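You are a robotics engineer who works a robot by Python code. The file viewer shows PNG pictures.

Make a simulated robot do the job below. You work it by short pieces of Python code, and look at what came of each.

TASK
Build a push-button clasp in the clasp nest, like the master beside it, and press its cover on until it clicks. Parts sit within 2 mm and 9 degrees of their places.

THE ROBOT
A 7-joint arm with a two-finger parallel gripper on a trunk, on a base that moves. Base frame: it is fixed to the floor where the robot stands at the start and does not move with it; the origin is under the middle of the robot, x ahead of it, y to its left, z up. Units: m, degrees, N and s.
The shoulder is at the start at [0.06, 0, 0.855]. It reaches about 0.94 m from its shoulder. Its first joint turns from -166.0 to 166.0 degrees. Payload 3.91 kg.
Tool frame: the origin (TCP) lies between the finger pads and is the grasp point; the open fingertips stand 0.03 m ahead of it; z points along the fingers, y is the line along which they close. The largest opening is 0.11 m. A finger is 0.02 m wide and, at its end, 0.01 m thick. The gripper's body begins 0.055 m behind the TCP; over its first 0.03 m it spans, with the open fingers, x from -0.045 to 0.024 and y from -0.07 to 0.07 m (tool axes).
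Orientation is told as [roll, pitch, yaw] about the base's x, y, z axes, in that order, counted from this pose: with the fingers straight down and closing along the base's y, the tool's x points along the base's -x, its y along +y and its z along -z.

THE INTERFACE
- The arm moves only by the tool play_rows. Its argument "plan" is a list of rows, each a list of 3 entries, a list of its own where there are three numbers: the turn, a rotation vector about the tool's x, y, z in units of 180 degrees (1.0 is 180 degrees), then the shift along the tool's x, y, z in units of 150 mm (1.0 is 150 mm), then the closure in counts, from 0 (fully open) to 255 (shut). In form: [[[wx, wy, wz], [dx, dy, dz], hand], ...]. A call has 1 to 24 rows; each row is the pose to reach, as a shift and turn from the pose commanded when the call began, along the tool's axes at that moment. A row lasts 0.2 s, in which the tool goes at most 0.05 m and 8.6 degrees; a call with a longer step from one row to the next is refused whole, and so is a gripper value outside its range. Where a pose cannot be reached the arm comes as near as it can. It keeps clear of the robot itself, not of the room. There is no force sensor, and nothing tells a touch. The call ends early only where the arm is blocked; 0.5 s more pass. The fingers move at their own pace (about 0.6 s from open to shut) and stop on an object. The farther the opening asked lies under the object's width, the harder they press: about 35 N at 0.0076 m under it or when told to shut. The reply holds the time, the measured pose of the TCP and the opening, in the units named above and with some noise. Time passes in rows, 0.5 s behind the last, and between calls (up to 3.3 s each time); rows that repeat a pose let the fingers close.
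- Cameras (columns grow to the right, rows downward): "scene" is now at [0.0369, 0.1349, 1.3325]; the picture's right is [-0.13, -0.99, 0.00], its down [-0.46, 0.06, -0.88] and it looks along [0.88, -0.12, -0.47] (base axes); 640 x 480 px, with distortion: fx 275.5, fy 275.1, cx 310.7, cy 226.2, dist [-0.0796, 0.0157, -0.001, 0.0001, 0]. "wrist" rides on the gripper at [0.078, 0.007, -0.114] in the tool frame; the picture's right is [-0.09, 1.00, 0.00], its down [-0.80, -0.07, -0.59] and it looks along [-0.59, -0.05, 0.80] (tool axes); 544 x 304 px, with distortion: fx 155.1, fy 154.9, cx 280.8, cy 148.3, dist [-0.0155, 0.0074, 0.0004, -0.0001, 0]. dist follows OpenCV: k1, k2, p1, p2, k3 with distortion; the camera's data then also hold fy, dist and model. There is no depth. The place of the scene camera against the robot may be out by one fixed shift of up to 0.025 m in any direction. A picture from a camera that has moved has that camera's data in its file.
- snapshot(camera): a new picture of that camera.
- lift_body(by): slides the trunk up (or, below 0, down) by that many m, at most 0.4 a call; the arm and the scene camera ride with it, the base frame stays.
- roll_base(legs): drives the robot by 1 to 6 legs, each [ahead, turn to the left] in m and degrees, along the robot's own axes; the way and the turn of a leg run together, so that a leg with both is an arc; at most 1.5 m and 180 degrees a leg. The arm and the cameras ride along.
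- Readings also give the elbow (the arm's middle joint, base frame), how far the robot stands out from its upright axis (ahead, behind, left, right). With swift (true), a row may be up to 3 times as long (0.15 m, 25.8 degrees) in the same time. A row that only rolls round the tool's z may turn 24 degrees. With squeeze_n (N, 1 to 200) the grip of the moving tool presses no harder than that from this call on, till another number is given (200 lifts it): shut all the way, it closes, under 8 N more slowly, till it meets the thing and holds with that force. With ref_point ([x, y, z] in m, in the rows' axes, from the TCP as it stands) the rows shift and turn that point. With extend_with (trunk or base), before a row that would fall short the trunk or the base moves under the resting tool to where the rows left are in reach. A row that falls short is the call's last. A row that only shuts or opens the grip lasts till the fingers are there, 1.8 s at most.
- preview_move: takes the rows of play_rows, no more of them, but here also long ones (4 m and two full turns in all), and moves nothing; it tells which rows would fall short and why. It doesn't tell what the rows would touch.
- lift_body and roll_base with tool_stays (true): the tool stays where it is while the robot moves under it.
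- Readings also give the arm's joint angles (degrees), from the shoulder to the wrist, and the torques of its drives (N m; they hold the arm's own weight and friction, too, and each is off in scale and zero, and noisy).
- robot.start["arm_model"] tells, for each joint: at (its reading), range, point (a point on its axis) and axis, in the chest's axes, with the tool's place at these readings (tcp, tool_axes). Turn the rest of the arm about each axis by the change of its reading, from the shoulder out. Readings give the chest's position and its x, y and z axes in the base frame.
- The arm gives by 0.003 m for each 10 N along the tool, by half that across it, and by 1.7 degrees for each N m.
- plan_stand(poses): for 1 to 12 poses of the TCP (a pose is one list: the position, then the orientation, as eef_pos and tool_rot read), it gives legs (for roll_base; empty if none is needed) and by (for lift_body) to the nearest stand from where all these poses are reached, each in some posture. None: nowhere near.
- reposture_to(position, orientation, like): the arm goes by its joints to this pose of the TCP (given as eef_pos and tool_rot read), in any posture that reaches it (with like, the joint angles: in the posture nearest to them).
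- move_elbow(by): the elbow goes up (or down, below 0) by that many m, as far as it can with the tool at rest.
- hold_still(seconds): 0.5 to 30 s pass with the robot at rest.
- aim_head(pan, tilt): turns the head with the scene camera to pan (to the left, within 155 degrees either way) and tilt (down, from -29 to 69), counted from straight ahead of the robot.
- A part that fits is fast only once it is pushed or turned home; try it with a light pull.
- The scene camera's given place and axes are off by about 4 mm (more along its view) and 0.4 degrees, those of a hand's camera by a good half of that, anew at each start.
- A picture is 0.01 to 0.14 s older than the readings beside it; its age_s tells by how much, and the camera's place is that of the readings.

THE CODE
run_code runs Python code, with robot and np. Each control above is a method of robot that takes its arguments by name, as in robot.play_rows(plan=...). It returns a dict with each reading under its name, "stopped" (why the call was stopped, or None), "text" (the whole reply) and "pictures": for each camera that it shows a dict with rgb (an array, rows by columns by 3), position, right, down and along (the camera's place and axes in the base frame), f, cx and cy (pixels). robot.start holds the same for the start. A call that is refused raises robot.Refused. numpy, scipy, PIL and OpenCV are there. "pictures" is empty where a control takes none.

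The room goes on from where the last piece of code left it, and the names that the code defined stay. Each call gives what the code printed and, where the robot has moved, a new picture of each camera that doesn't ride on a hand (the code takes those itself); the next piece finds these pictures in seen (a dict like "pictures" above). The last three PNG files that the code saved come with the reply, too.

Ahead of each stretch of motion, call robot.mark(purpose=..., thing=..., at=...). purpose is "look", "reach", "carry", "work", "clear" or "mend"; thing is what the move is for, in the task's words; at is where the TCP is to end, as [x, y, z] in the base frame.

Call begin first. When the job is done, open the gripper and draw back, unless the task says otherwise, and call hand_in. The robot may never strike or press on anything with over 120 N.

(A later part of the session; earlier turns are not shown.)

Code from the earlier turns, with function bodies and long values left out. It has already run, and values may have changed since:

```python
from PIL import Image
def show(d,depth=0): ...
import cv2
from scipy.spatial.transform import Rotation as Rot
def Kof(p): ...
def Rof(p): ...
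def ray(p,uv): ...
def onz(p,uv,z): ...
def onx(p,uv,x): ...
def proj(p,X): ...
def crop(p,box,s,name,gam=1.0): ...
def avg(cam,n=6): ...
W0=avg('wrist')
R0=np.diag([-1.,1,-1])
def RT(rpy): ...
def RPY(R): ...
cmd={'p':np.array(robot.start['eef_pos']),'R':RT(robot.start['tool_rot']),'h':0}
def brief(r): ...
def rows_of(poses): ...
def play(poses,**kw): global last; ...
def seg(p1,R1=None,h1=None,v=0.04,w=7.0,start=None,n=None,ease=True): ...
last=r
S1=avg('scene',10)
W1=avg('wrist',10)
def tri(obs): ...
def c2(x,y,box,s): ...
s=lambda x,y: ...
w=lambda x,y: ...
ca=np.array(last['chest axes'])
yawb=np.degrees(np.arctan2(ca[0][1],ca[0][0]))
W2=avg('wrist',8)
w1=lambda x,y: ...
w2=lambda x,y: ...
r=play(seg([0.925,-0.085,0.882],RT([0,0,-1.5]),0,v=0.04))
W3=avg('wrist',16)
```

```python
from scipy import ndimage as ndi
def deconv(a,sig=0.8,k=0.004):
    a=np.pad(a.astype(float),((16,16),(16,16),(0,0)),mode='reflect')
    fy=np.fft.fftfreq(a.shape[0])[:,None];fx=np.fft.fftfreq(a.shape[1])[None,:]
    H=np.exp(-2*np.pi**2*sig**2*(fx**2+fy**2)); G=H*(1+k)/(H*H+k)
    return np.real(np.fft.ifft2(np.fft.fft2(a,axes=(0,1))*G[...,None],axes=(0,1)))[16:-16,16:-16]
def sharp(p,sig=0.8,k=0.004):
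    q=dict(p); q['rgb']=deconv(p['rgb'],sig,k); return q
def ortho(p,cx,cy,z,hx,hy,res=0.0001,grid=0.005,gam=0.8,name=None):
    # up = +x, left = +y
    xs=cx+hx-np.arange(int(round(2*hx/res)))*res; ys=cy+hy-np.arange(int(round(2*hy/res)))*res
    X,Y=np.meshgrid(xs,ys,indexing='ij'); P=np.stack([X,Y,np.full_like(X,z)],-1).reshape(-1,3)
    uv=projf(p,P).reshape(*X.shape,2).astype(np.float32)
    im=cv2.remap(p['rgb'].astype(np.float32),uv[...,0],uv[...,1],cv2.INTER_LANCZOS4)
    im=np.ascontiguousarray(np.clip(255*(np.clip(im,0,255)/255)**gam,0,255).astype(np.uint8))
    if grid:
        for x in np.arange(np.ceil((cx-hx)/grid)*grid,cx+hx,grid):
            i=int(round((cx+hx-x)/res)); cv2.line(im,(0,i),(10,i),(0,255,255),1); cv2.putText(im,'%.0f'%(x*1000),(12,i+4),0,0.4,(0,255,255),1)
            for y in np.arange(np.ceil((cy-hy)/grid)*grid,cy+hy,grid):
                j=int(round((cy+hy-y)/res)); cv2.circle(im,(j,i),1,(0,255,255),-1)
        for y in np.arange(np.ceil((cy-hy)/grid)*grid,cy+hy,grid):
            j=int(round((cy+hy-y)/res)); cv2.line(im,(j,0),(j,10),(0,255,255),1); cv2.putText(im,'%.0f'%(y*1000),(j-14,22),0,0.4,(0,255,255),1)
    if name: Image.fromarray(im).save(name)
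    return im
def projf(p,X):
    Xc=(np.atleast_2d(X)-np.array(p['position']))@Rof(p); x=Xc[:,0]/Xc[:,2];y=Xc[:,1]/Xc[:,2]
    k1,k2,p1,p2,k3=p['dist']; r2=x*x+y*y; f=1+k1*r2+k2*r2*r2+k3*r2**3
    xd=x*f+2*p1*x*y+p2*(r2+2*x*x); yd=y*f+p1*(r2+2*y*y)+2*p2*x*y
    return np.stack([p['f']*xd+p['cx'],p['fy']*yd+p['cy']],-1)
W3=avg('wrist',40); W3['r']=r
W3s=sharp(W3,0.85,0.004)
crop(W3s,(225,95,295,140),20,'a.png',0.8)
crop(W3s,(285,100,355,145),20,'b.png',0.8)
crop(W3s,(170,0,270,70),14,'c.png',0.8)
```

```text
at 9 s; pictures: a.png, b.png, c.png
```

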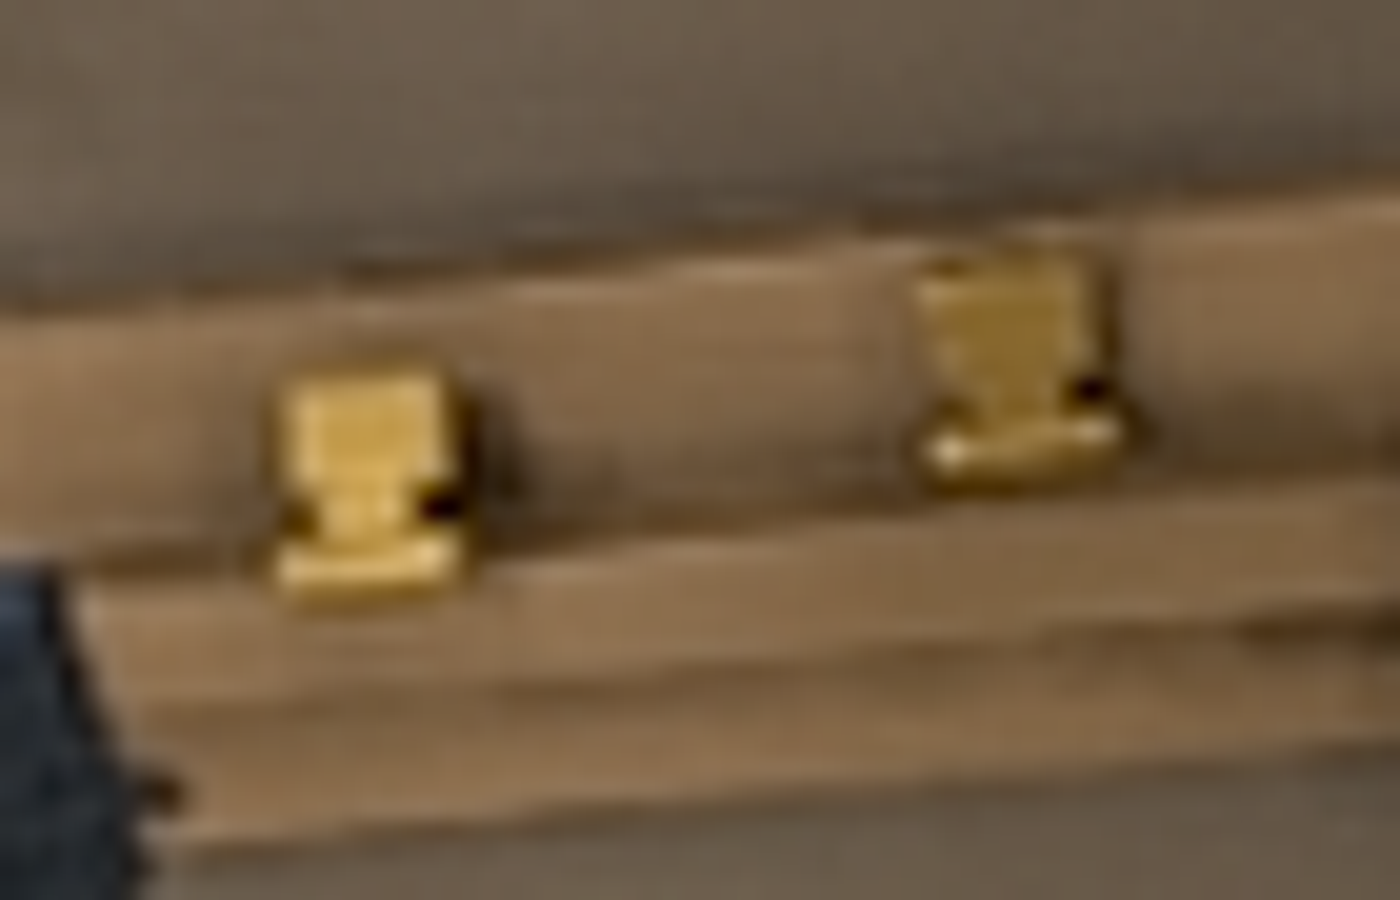

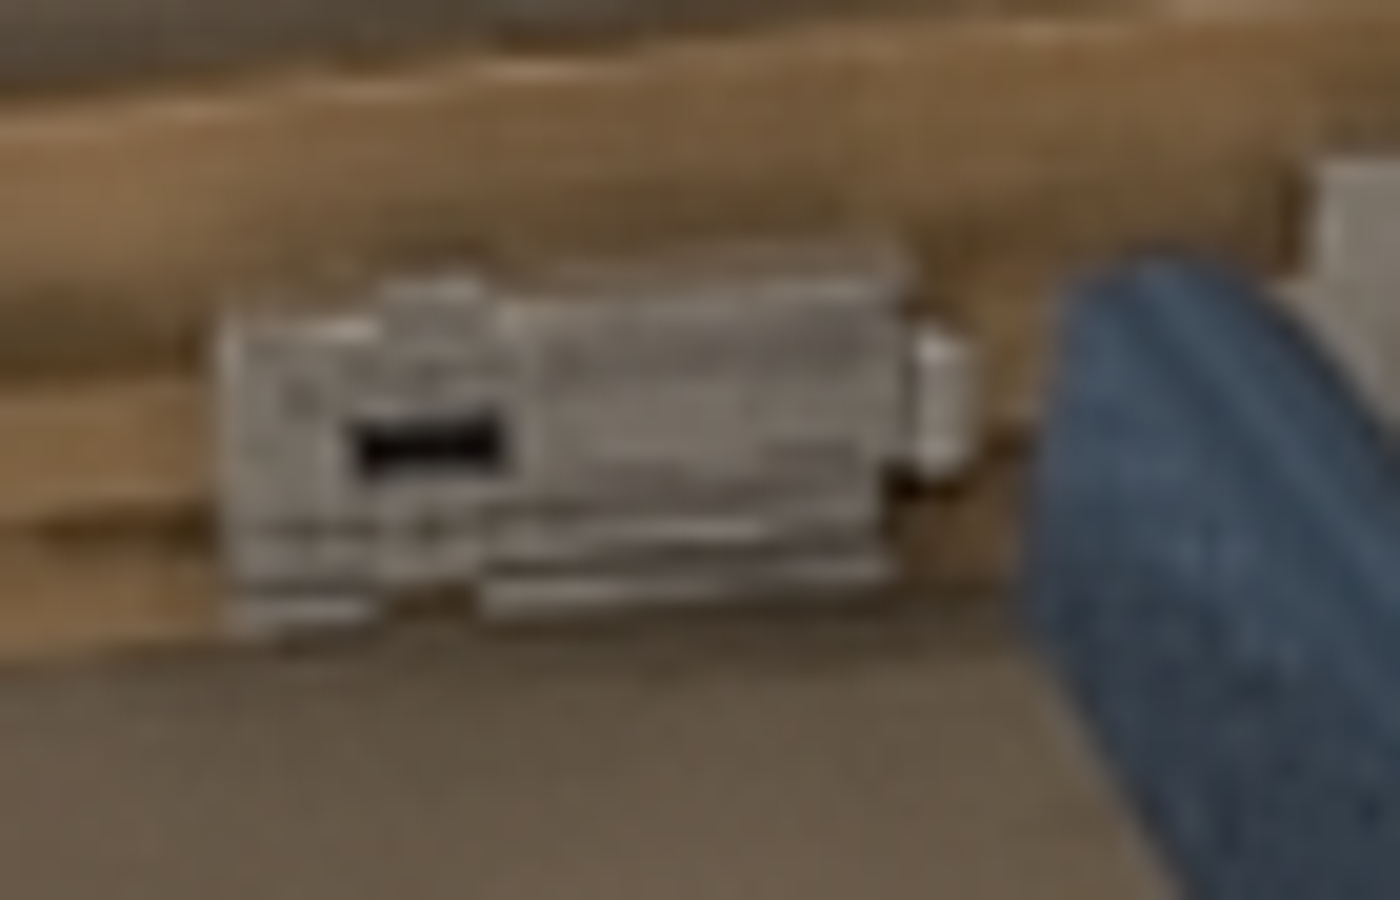

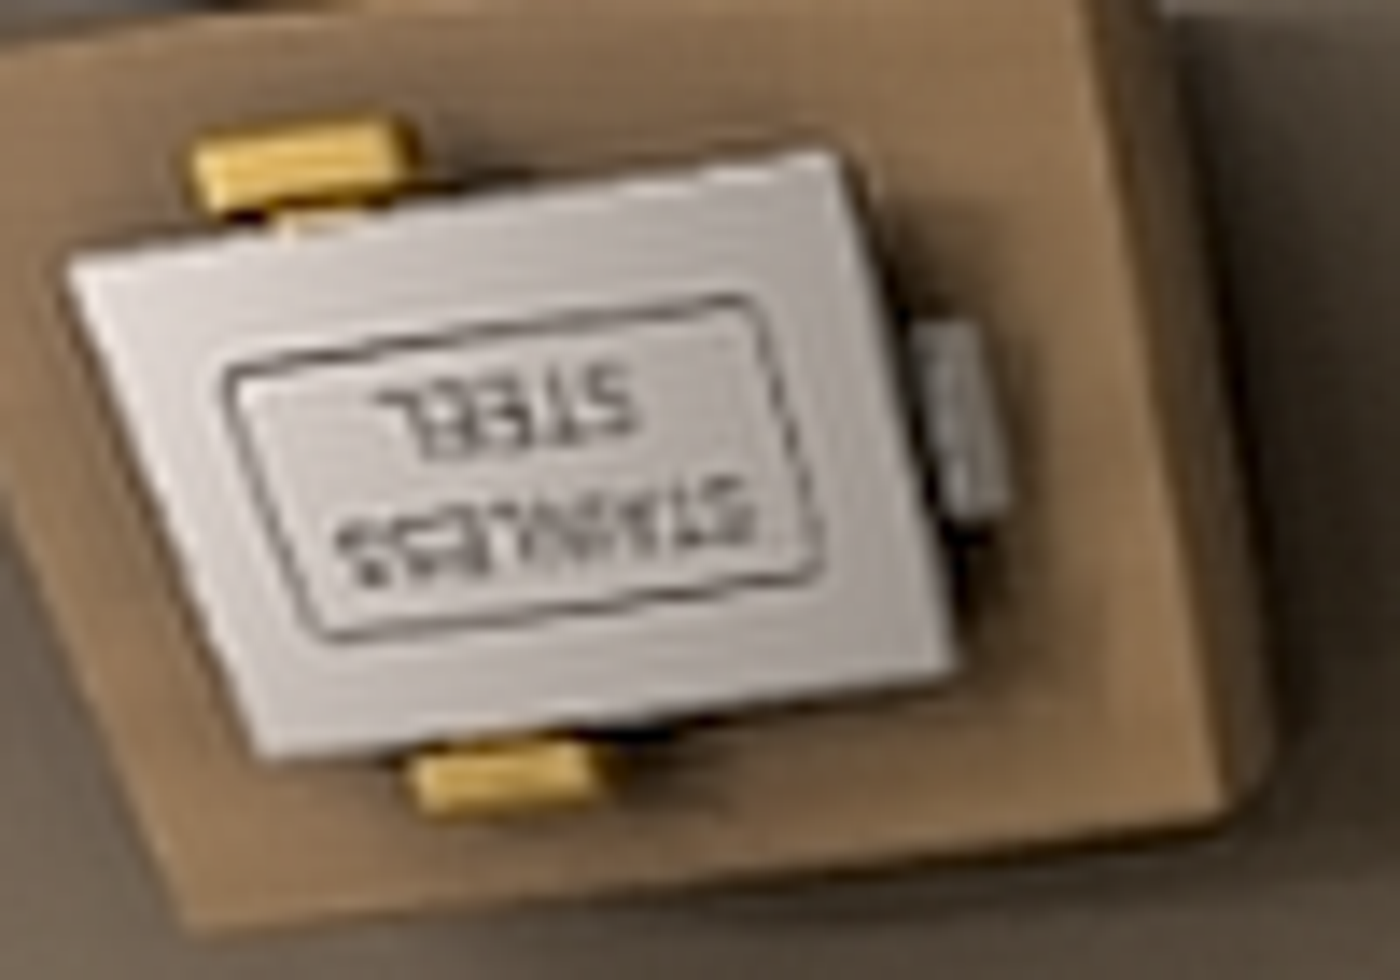

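```python
W2s=sharp(W2,0.85,0.008); W1s=sharp(W1,0.85,0.008)
crop(W2s,(255,130,355,170),14,'a.png',0.8)
crop(W2s,(240,75,410,130),8,'b.png',0.8)
crop(W3s,(290,0,490,140),7,'c.png',0.7)
```

```text
at 9 s; pictures: a.png, b.png, c.png
```

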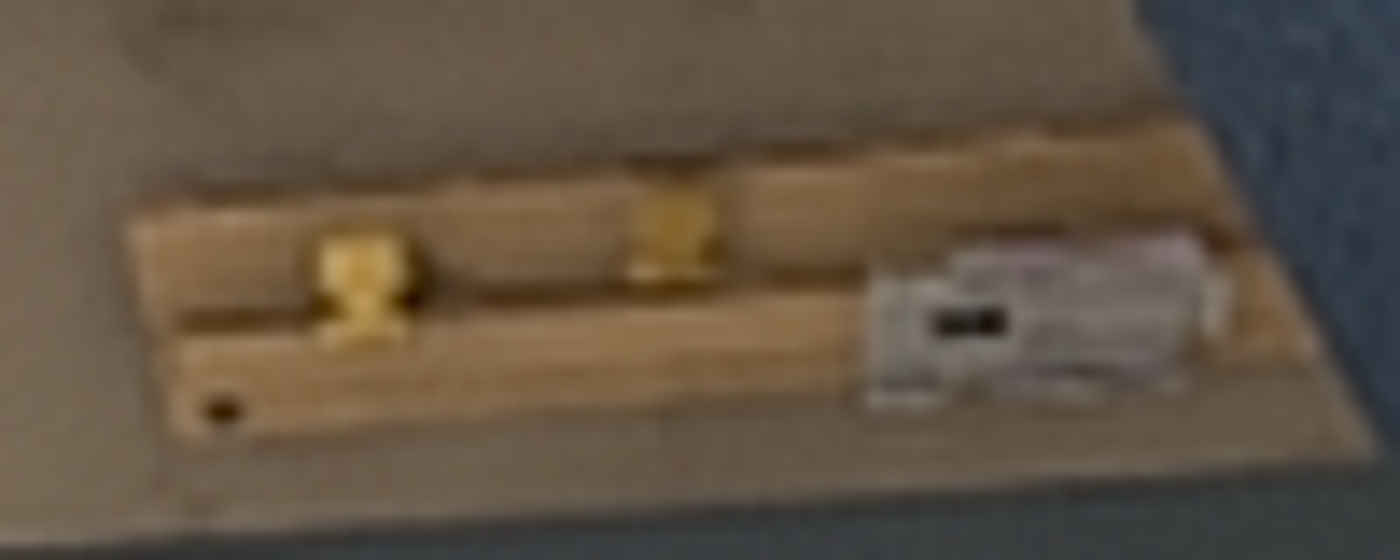

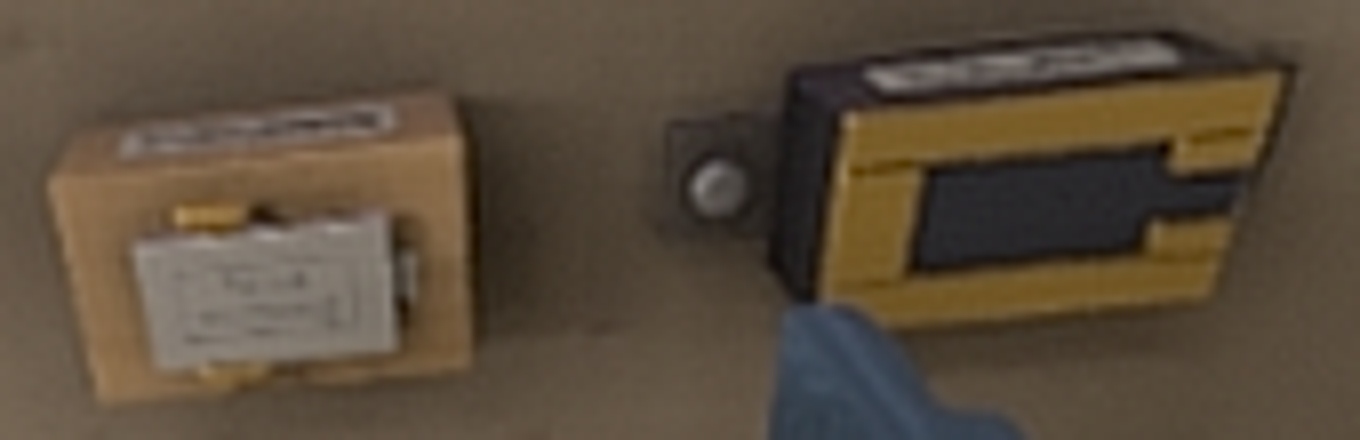

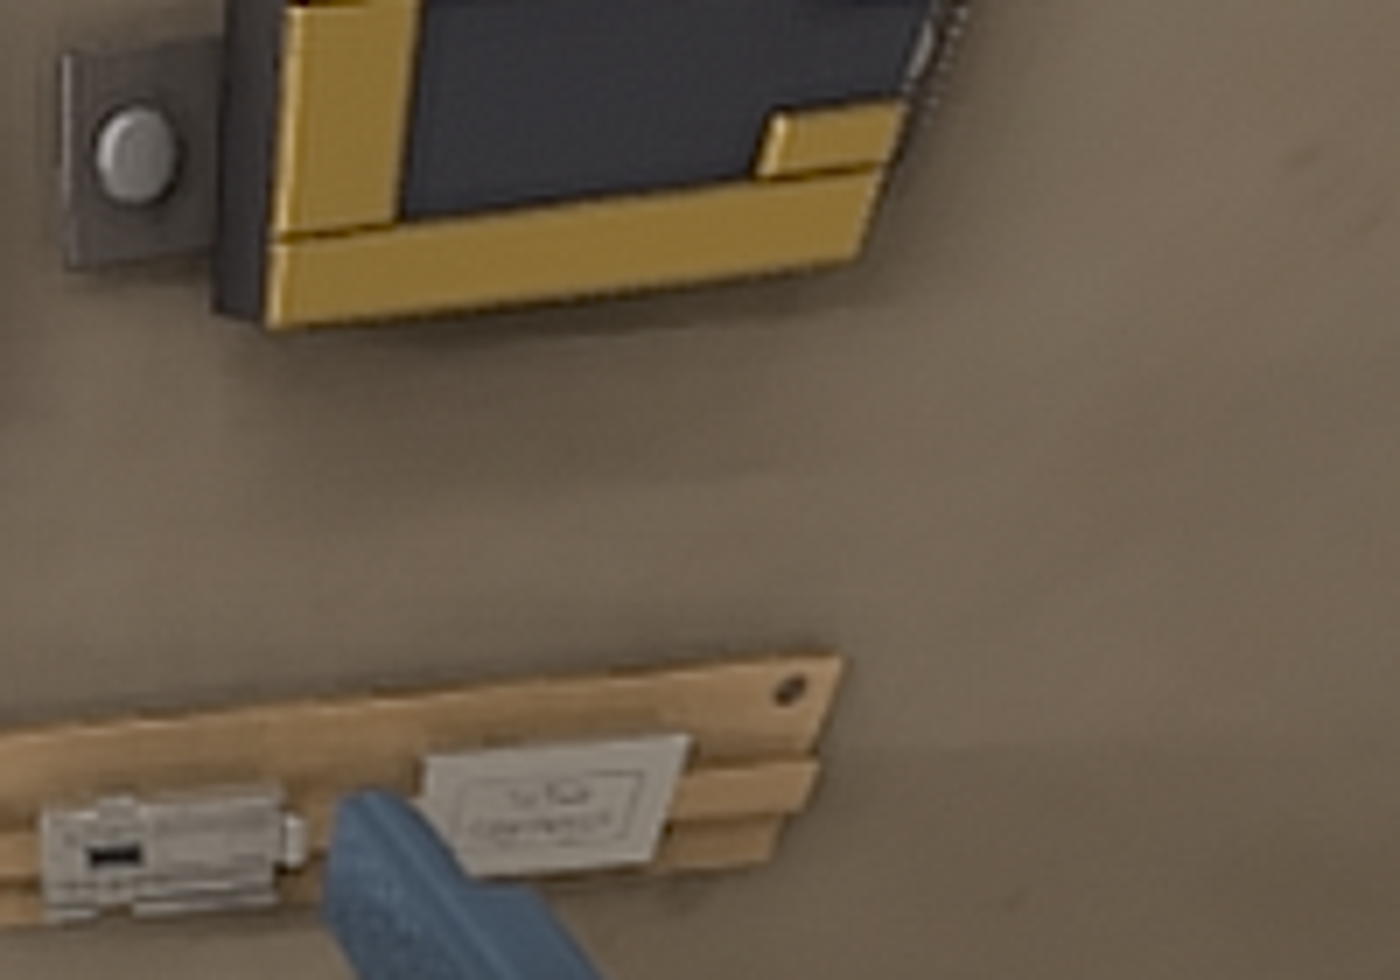

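```python
a2=lambda x,y:c2(x,y,(255,130),14); b2=lambda x,y:c2(x,y,(240,75),8)
a3=lambda x,y:c2(x,y,(225,95),20); b3=lambda x,y:c2(x,y,(285,100),20); c3=lambda x,y:c2(x,y,(170,0),14); d3=lambda x,y:c2(x,y,(290,0),7); e3=lambda x,y:c2(x,y,(170,0),6)
M={'m1':(b2(133,240),c3(65,262)),'m2':(b2(388,211),c3(835,148)),'m3':(b2(396,351),c3(958,672)),'m4':(b2(158,372),c3(262,762)),
'mb1':(b2(100,404),c3(190,935)),'mb2':(b2(472,372),c3(1228,812)),'nscrew':(b2(717,188),d3(135,155)),
'np1':(b2(908,273),d3(398,222)),'np2':(b2(1146,252),d3(755,180)),'nn':(b2(1152,223),d3(772,115)),'no':(b2(1213,299),d3(862,258)),
'rk1':(a2(125,222),e3(297,671)),'rscrew':(w2(1197,590),d3(790,689)),'rk2':(w2(1221,574),d3(845,657)),'spring':(a2(972,322),b3(430,445)),
'Ab':(a2(365,268),a3(372,432)),'Ac':(a2(365,333),a3(370,570)),'Bb':(a2(675,228),a3(1010,325)),'Bc':(a2(675,270),a3(1025,445)),'ridge':(w2(1211,622),d3(818,762)),
'mcap1':(b2(212,216),c3(298,168)),'mcap2':(b2(232,375),c3(508,778))}
for k,(a,b) in M.items(): 
    X,e=tri([(W2,a),(W3,b)]); print(k,X*1000,e[0]*1000)
```

```text
m1 [ 830.349  -158.6283  839.6559] 0.17694121851414416
m2 [ 830.4852 -114.7864  839.0514] 0.3366915629080712
m3 [ 854.9062 -114.8965  841.5337] 0.4581061796091522
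m4 [ 854.4233 -158.5193  841.2635] 0.28956316021180917
mb1 [ 863.7783 -172.661   832.8424] 0.48433337769024715
mb2 [ 864.5234 -101.2343  834.118 ] 0.24168670283627744
nscrew [843.4058 -51.1455 809.3167] 0.20456461944101073
np1 [853.8804 -22.9393 833.5067] 0.30264131033869485
np2 [854.601   18.6129 832.9614] 0.5404675856784675
nn [848.7967  17.7597 834.01  ] 0.37106438601722724
no [863.5856  31.4381 836.1019] 0.20525846666711495
rk1 [ 921.7416 -167.5651  806.3806] 1.065667841998305
rscrew [927.4391  60.3726 810.2468] 0.3060921238373316
rk2 [924.248   70.3218 806.3266] 0.04233098070618346
spring [941.157  -56.8234 820.5523] 0.0311464611617287
Ab [ 928.7983 -135.7937  812.6866] 0.6498186036200293
Ac [ 935.8011 -136.6316  817.9048] 0.5782140315186403
Bb [925.3426 -94.3209 814.6857] 0.7029024858637263
Bc [934.5515 -94.505  811.8761] 0.4551271023587775
ridge [940.0273  67.2224 813.5972] 0.25402661307204527
mcap1 [ 827.9914 -144.4747  838.7314] 0.10079064486677454
mcap2 [ 857.309  -145.1584  839.1216] 0.71351707399674
at 9 s; pictures: none, as the robot has not moved
```

```python
def stack(ims,name,ax=0): Image.fromarray(np.concatenate(ims,ax)).save(name)
stack([ortho(W3s,0.940,-0.04,0.8195,0.02,0.035,0.00005),],'a.png')
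stack([ortho(W3s,0.931,-0.116,0.813,0.016,0.035,0.00005),ortho(W2s,0.931,-0.116,0.813,0.016,0.035,0.00005)],'b.png')
stack([ortho(W3s,0.843,-0.135,0.841,0.024,0.035,0.00005)],'c.png')
```

```text
at 9 s; pictures: a.png, b.png, c.png
```

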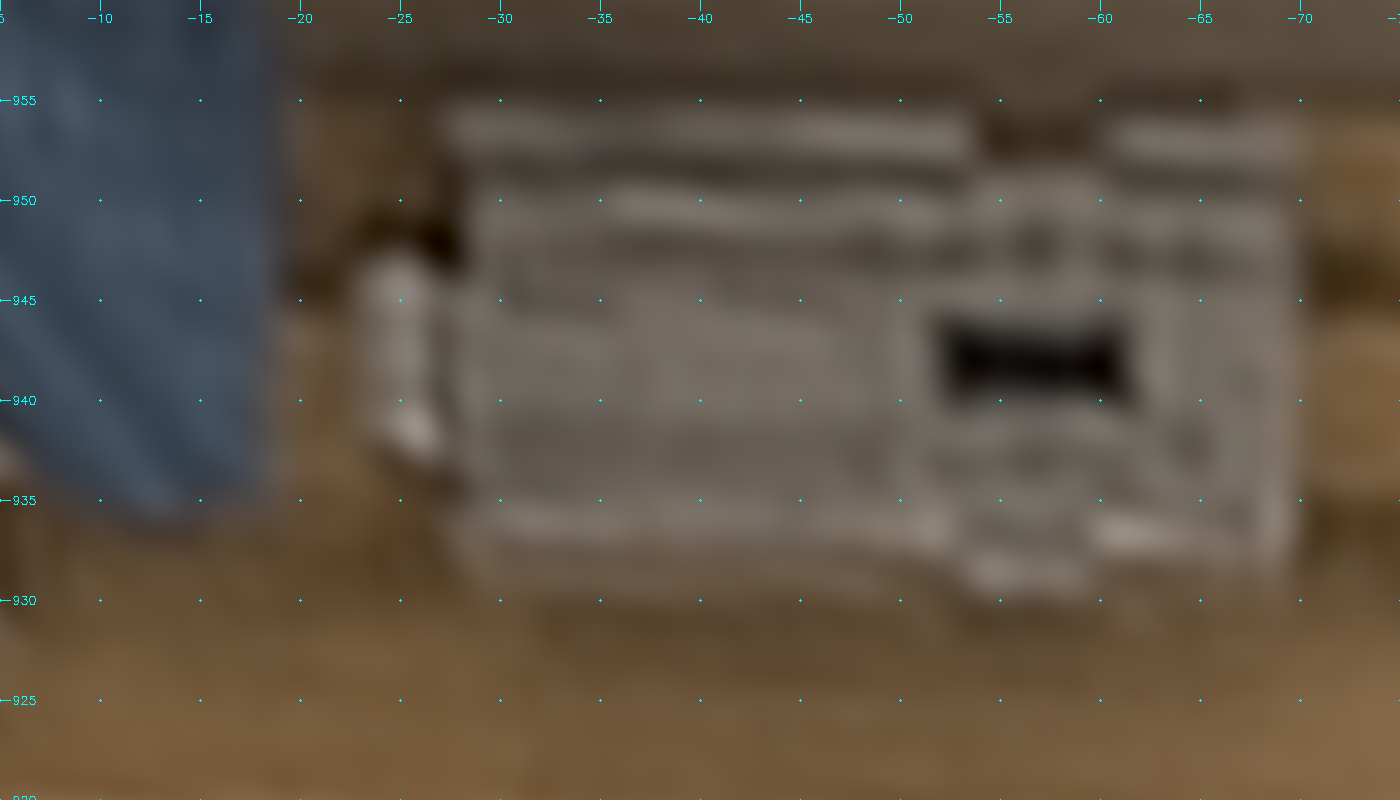

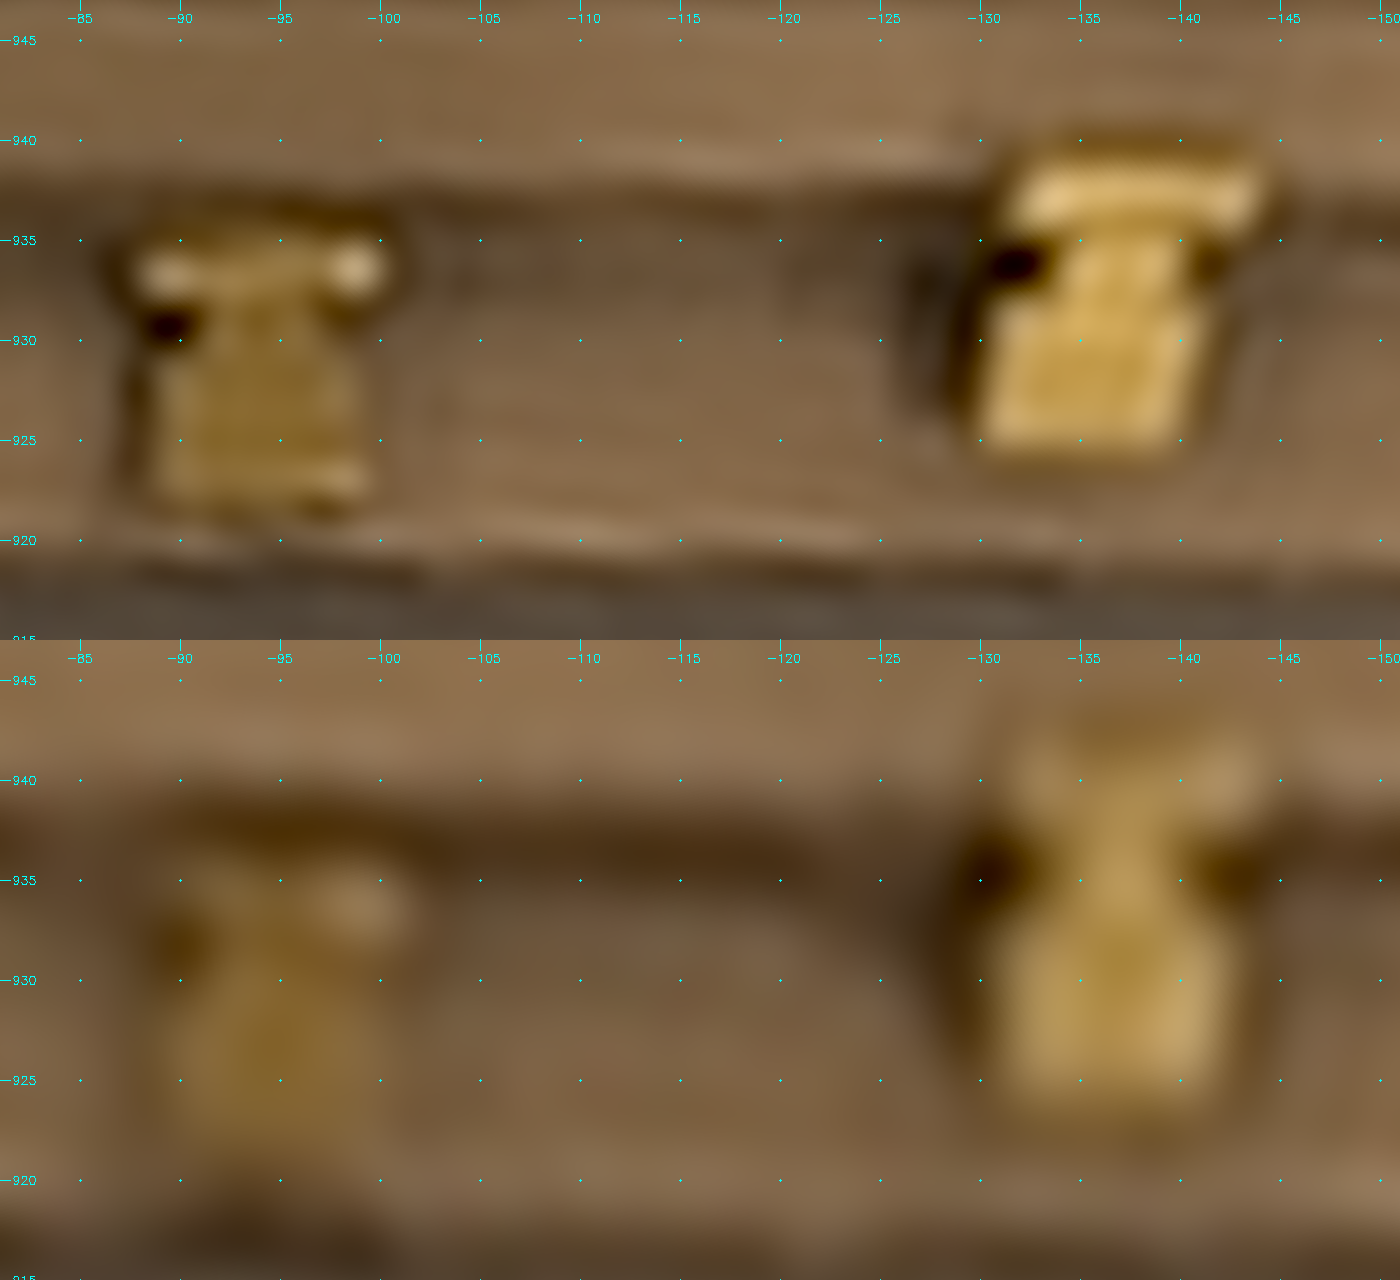

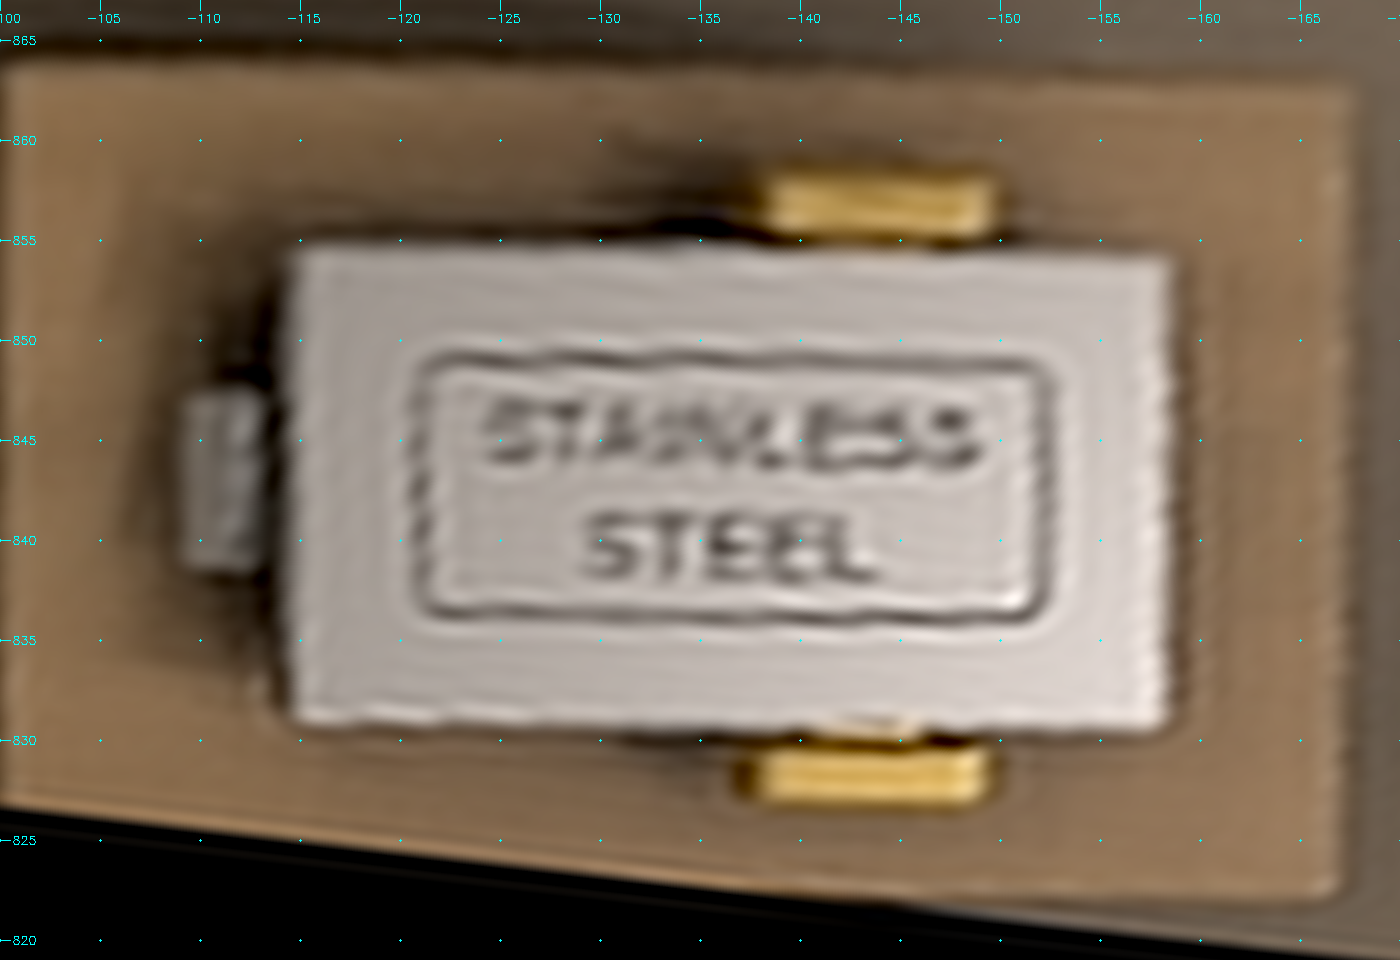

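```python
for i in range(4):
    p=robot.snapshot(camera='wrist')['pictures']['wrist']; print(repr(p['position']),p['right'],p['along'],p['age_s'])
print(last['text'])
p0=robot.start['pictures']['wrist']
print('cam in tool',R0.T@(p0['position']-np.array(robot.start['eef_pos'])), R0.T@Rof(p0))
am=robot.start['arm_model']
print(p0['position']-(np.array(am['tcp'])+np.array(robot.start['chest position'])))
Wf=dict(W3); 
crop(W3s,(175,112,245,182),14,'a.png',0.55)
crop(W3s,(325,103,405,173),14,'b.png',0.55)
S3=avg('scene',20); crop(sharp(S3,0.6,0.01),(285,265,395,350),12,'c.png',0.7)
```

```text
array([ 0.8498, -0.0772,  0.9952]) [ 0.1134  0.9936 -0.0041] [ 0.5922 -0.071  -0.8028] 0.069
array([ 0.8498, -0.0772,  0.9952]) [ 0.1134  0.9936 -0.0041] [ 0.5922 -0.071  -0.8028] 0.069
array([ 0.8498, -0.0772,  0.9952]) [ 0.1134  0.9936 -0.0041] [ 0.5922 -0.071  -0.8028] 0.069
array([ 0.8498, -0.0772,  0.9952]) [ 0.1134  0.9936 -0.0041] [ 0.5922 -0.071  -0.8028] 0.069
time_s: 8.7
eef_pos: [0.9264, -0.085, 0.8821]
tool_rot: [-0.2, -0.1, -1.6]
gripper_width: 0.1097
joint angles: [-8.8, 19.8, -16.1, 95.9, 5.7, 65.0, -7.8]
joint torques: [-0.61, -15.26, -0.1, -8.29, -0.04, -0.12, -0.01]
elbow: [0.5987, -0.0346, 1.1981]
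joints allow a turn about the tool's z of: [230.0, -180.0]
trunk travel left (down, up): [-0.3, 0.31]
robot x, y, heading: [0.3731, -0.0458, -0.4]
stands out: [0.599, 0.254, 0.258, 0.258]
chest position: [0.3725, -0.0464, 0.8545]
chest axes: [[1.0, -0.0099, 0.0001], [0.0099, 1.0, -0.0001], [-0.0001, 0.0001, 1.0]]
head pan, tilt: [-7.6, 27.9]
cam in tool [ 0.0775  0.0069 -0.1149] [[-0.0881 -0.8009 -0.5922]
 [ 0.9961 -0.0712 -0.0521]
 [-0.0004 -0.5945  0.8041]]
[-0.0786  0.0045  0.1157]
at 9 s; pictures: a.png, b.png, c.png
```

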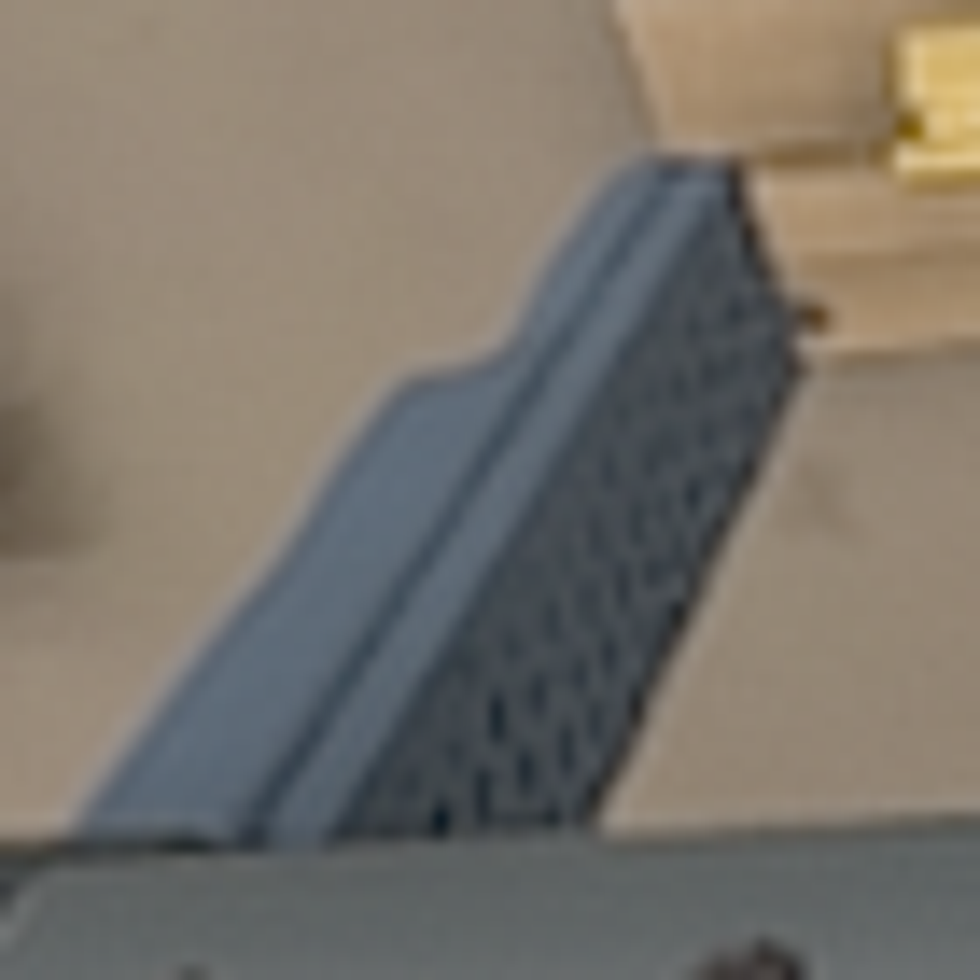

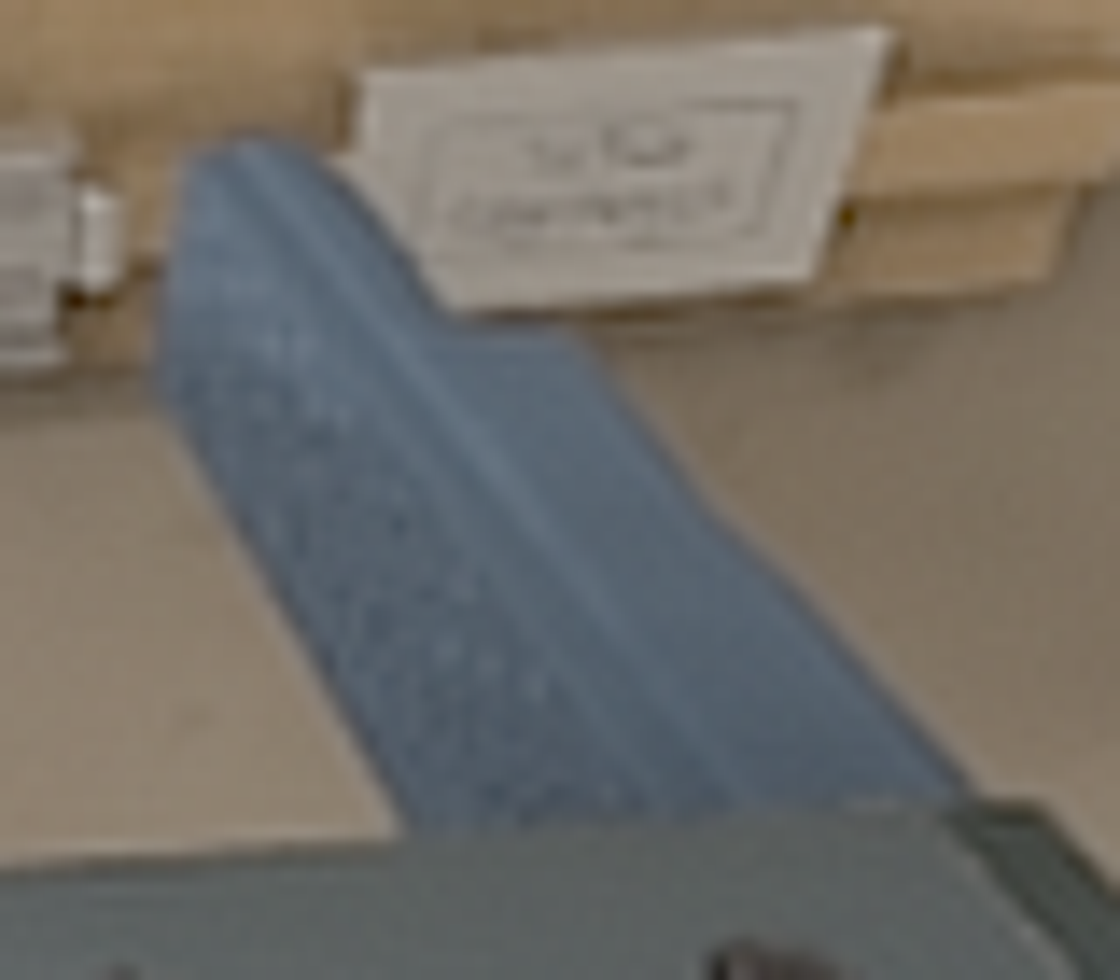

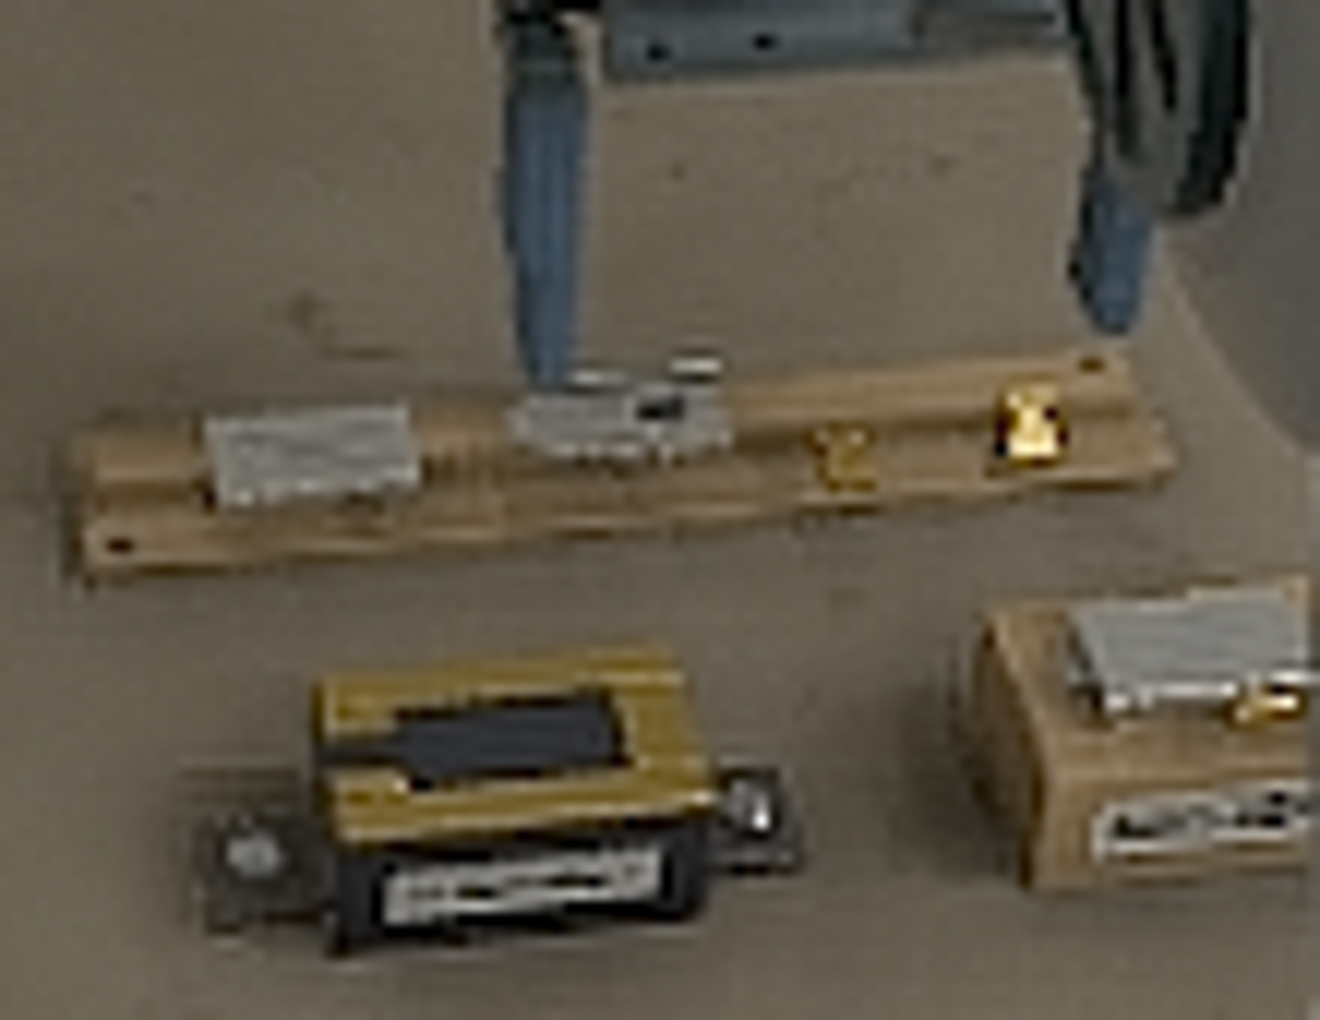

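```python
Rc0=R0.T@Rof(p0); U,_,Vt=np.linalg.svd(Rc0); Rc0=U@Vt
tc0=np.array([0.078,0.007,-0.114])
def toolcam(p,tc=None,Rc=None):
    tc=tc0 if tc is None else tc; Rc=Rc0 if Rc is None else Rc
    q=dict(p); q['position']=tc; q['right'],q['down'],q['along']=Rc.T; return q
def tcp_of(p):
    R=Rof(p)@Rc0.T; return np.array(p['position'])-R@tc0,R
for W in (W0,W1,W2,W3):
    t,R=tcp_of(W); print(t,RPY(R))
T=toolcam(W3s)
obs=[c2(735,160,(175,112),14),c2(803,368,(175,112),14),c2(190,155,(325,103),14),c2(158,390,(325,103),14)]
mod=np.array([[.01,-.055,.03],[-.01,-.055,.03],[.01,.055,.03],[-.01,.055,.03]])
print(np.array(obs),projf(T,mod))
for o in obs: print(onz(T,o,0.03)*1000)
def overlay(p,lines,box,s,name=None,gam=0.7,col=(0,255,0),im=None):
    if im is None:
        a=np.clip(255*(np.clip(p['rgb'],0,255)/255.)**gam,0,255).astype(np.uint8)
        im=np.array(Image.fromarray(a).crop(box).resize((int((box[2]-box[0])*s),int((box[3]-box[1])*s)),Image.BICUBIC))
    for L in lines:
        uv=(projf(p,np.array(L))+0.5-np.array(box[:2]))*s-0.5
        cv2.polylines(im,[np.round(uv*16).astype(np.int32)],False,col,1,cv2.LINE_AA,4)
    if name: Image.fromarray(im).save(name)
    return im
def fingers(w,L=0.04):
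    out=[]
    for sg in (-1,1):
        y=sg*w/2
        out.append([[.01,y,.03-L],[.01,y,.03],[-.01,y,.03],[-.01,y,.03-L]])
        out.append([[.01,y,.03],[.01,y+sg*.01,.03],[.01,y+sg*.01,.015]])
    return out
overlay(T,fingers(0.11),(175,103,405,183),6,'a.png',0.55)
```

```text
[0.3724 0.1711 1.0682] [ 0.  0. -0.]
[ 0.724  -0.2082  1.0298] [-0.0181 -0.061  -0.5195]
[ 0.8341 -0.1244  0.9326] [-0.3698 -0.1518 -1.4893]
[ 0.9278 -0.0867  0.8814] [-0.2701 -0.1102 -1.4566]
[[227.     122.9286]
 [231.8571 137.7857]
 [338.0714 113.5714]
 [335.7857 130.3571]] [[226.5636 122.3702]
 [231.8771 138.6224]
 [334.9369 113.5444]
 [332.7478 130.9791]]
[  9.3345 -54.7383  30.    ]
[ -8.924 -54.721  30.   ]
[ 9.7031 58.114  30.    ]
[-9.509  58.1524 30.    ]
at 9 s; pictures: a.png
```

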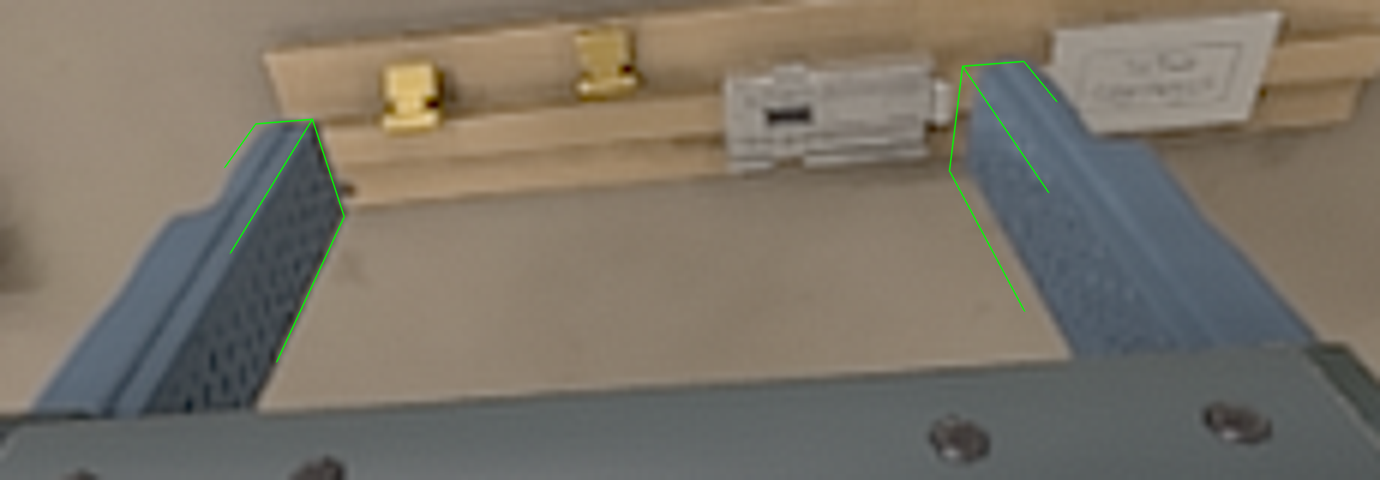

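```python
def H(w): return 255*(1-w/0.11)
def trap(n,a=2.0):
    t=np.linspace(0,n,20*n+1); a=min(a,n/2); v=np.minimum(1,np.minimum(t/a,(n-t)/a)); s_=np.concatenate([[0],np.cumsum((v[1:]+v[:-1])/2)]); return (s_/s_[-1])[20::20]
def seg(p1,R1=None,h1=None,v=0.04,w=8.3,start=None,n=None,a=2.0,hn=None):
    p0_,Ra,h0=start if start else (cmd['p'],cmd['R'],cmd['h'])
    R1=Ra if R1 is None else R1; h1=h0 if h1 is None else h1; p1=np.array(p1,float)
    rv=Rot.from_matrix(Ra.T@R1).as_rotvec()
    L=max(np.linalg.norm(p1-p0_)/v,np.degrees(np.linalg.norm(rv))/w,1e-6)
    if n is None:
        n=1
        while np.diff(np.r_[0,trap(n,a)]).max()*L>1.0001: n+=1
    hn=hn or n
    return [(p0_+(p1-p0_)*s_,Ra@Rot.from_rotvec(rv*s_).as_matrix(),h0+(h1-h0)*min(1,(i+1)/hn)) for i,s_ in enumerate(trap(n,a))]
def look(n=24):
    W=avg('wrist',n); W['r']=last; W['cmd']=dict(cmd); t,R=tcp_of(W); print('cmd',cmd['p']*1000,RPY(cmd['R']),'cam->tcp',t*1000,RPY(R)); return W,sharp(W,0.85,0.004)
robot.mark(purpose='reach',thing='clasp body',at=[0.941,-0.049,0.847])
r=play(seg([0.939,-0.048,0.868],RT([0,0,88.7]),H(0.042)))
W4,W4s=look(32)
crop(W4s,(200,0,380,150),7,'a.png',0.75)
```

```text
{'stopped': None, 'time_s': 11.5, 'eef_pos': [0.9412, -0.0497, 0.8664], 'tool_rot': [0.2, 0.1, 88.7], 'gripper_width': 0.0419, 'joint torques': [-0.62, -15.68, 0.96, -8.72, -0.15, 0.0, -0.03]}
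cmd [939. -48. 868.] [ 0.   0.  88.7] cam->tcp [941.0509 -49.8358 865.7514] [ 0.2111 -0.0576 88.7736]
at 12 s; pictures: scene, a.png
```

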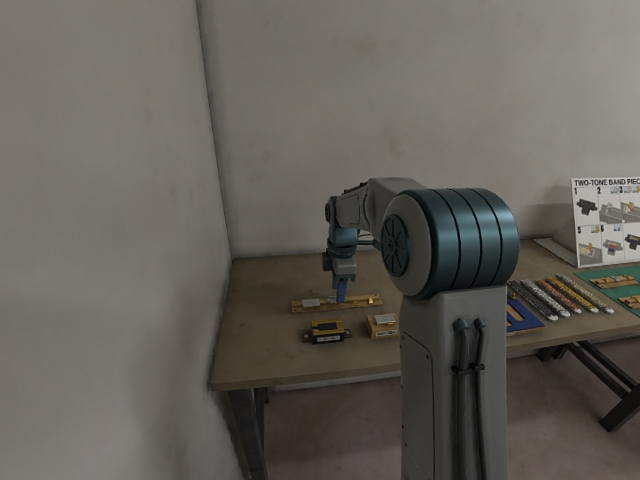

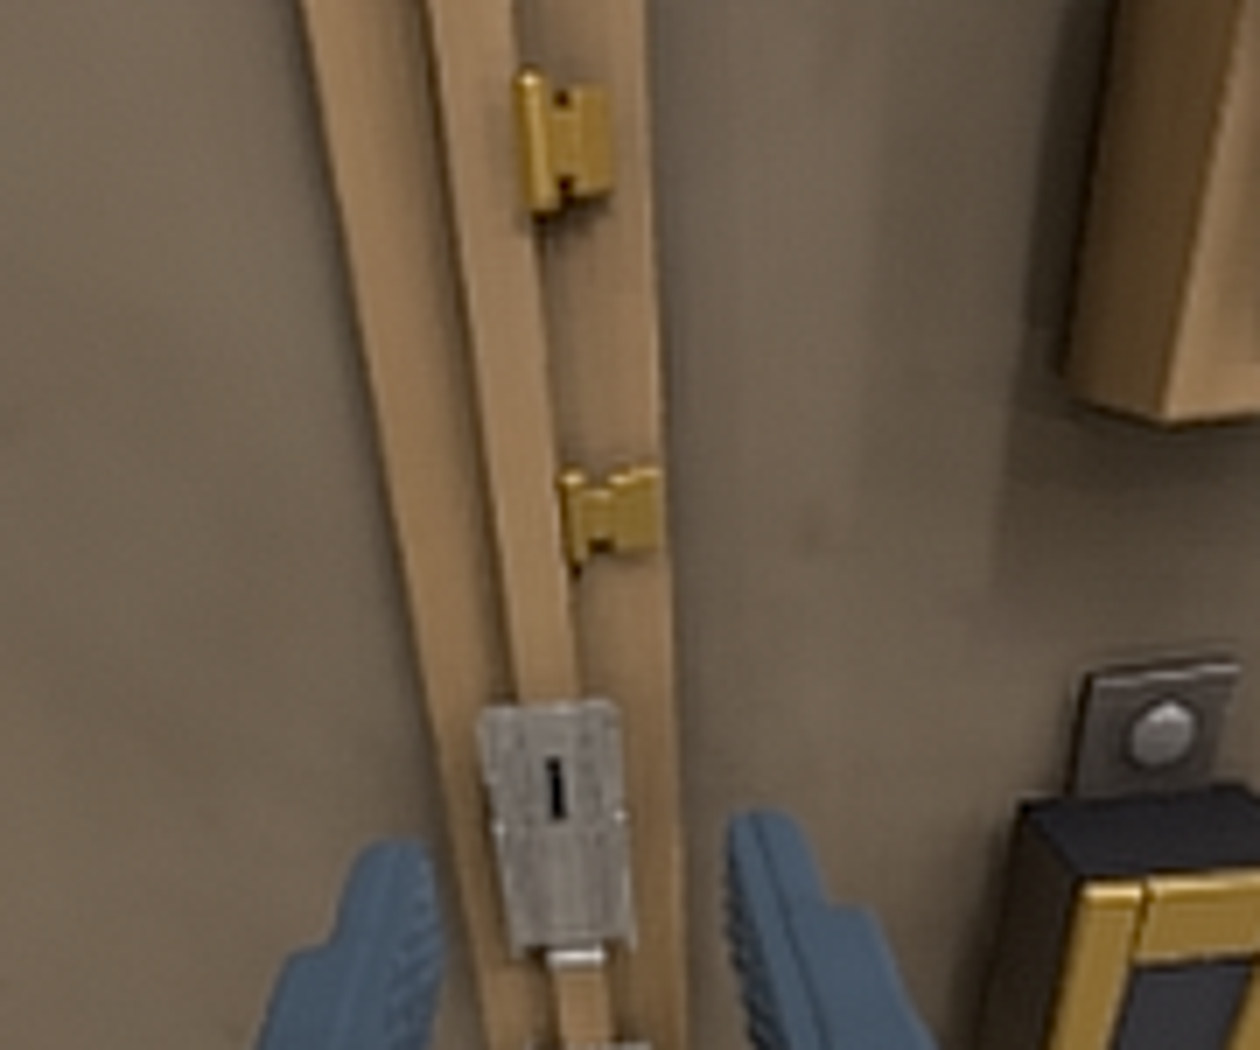

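```python
W4,W4s=look(60)
W4s=sharp(W4,0.85,0.002)
def cropa(p,box,s,gam=0.8,lo=0,hi=255):
    a=np.clip((p['rgb']-lo)/(hi-lo),0,1)**gam*255
    ch=[np.array(Image.fromarray(a[...,i].astype(np.float32)).crop(box).resize((int((box[2]-box[0])*s),int((box[3]-box[1])*s)),Image.LANCZOS)) for i in range(3)]
    return np.clip(np.stack(ch,-1),0,255).astype(np.uint8)
stack([cropa(W4s,(266,4,296,38),22,hi=200),cropa(W4s,(272,57,302,91),22,hi=200)],'a.png',1)
stack([cropa(W4s,(255,95,305,145),22,1.2,lo=40,hi=190)],'b.png',1)
T=toolcam(W4s); overlay(T,fingers(0.0419),(225,100,345,180),10,'c.png',0.6)
```

```text
cmd [939. -48. 868.] [ 0.   0.  88.7] cam->tcp [941.0509 -49.8358 865.7514] [ 0.2111 -0.0576 88.7736]
at 12 s; pictures: a.png, b.png, c.png
```

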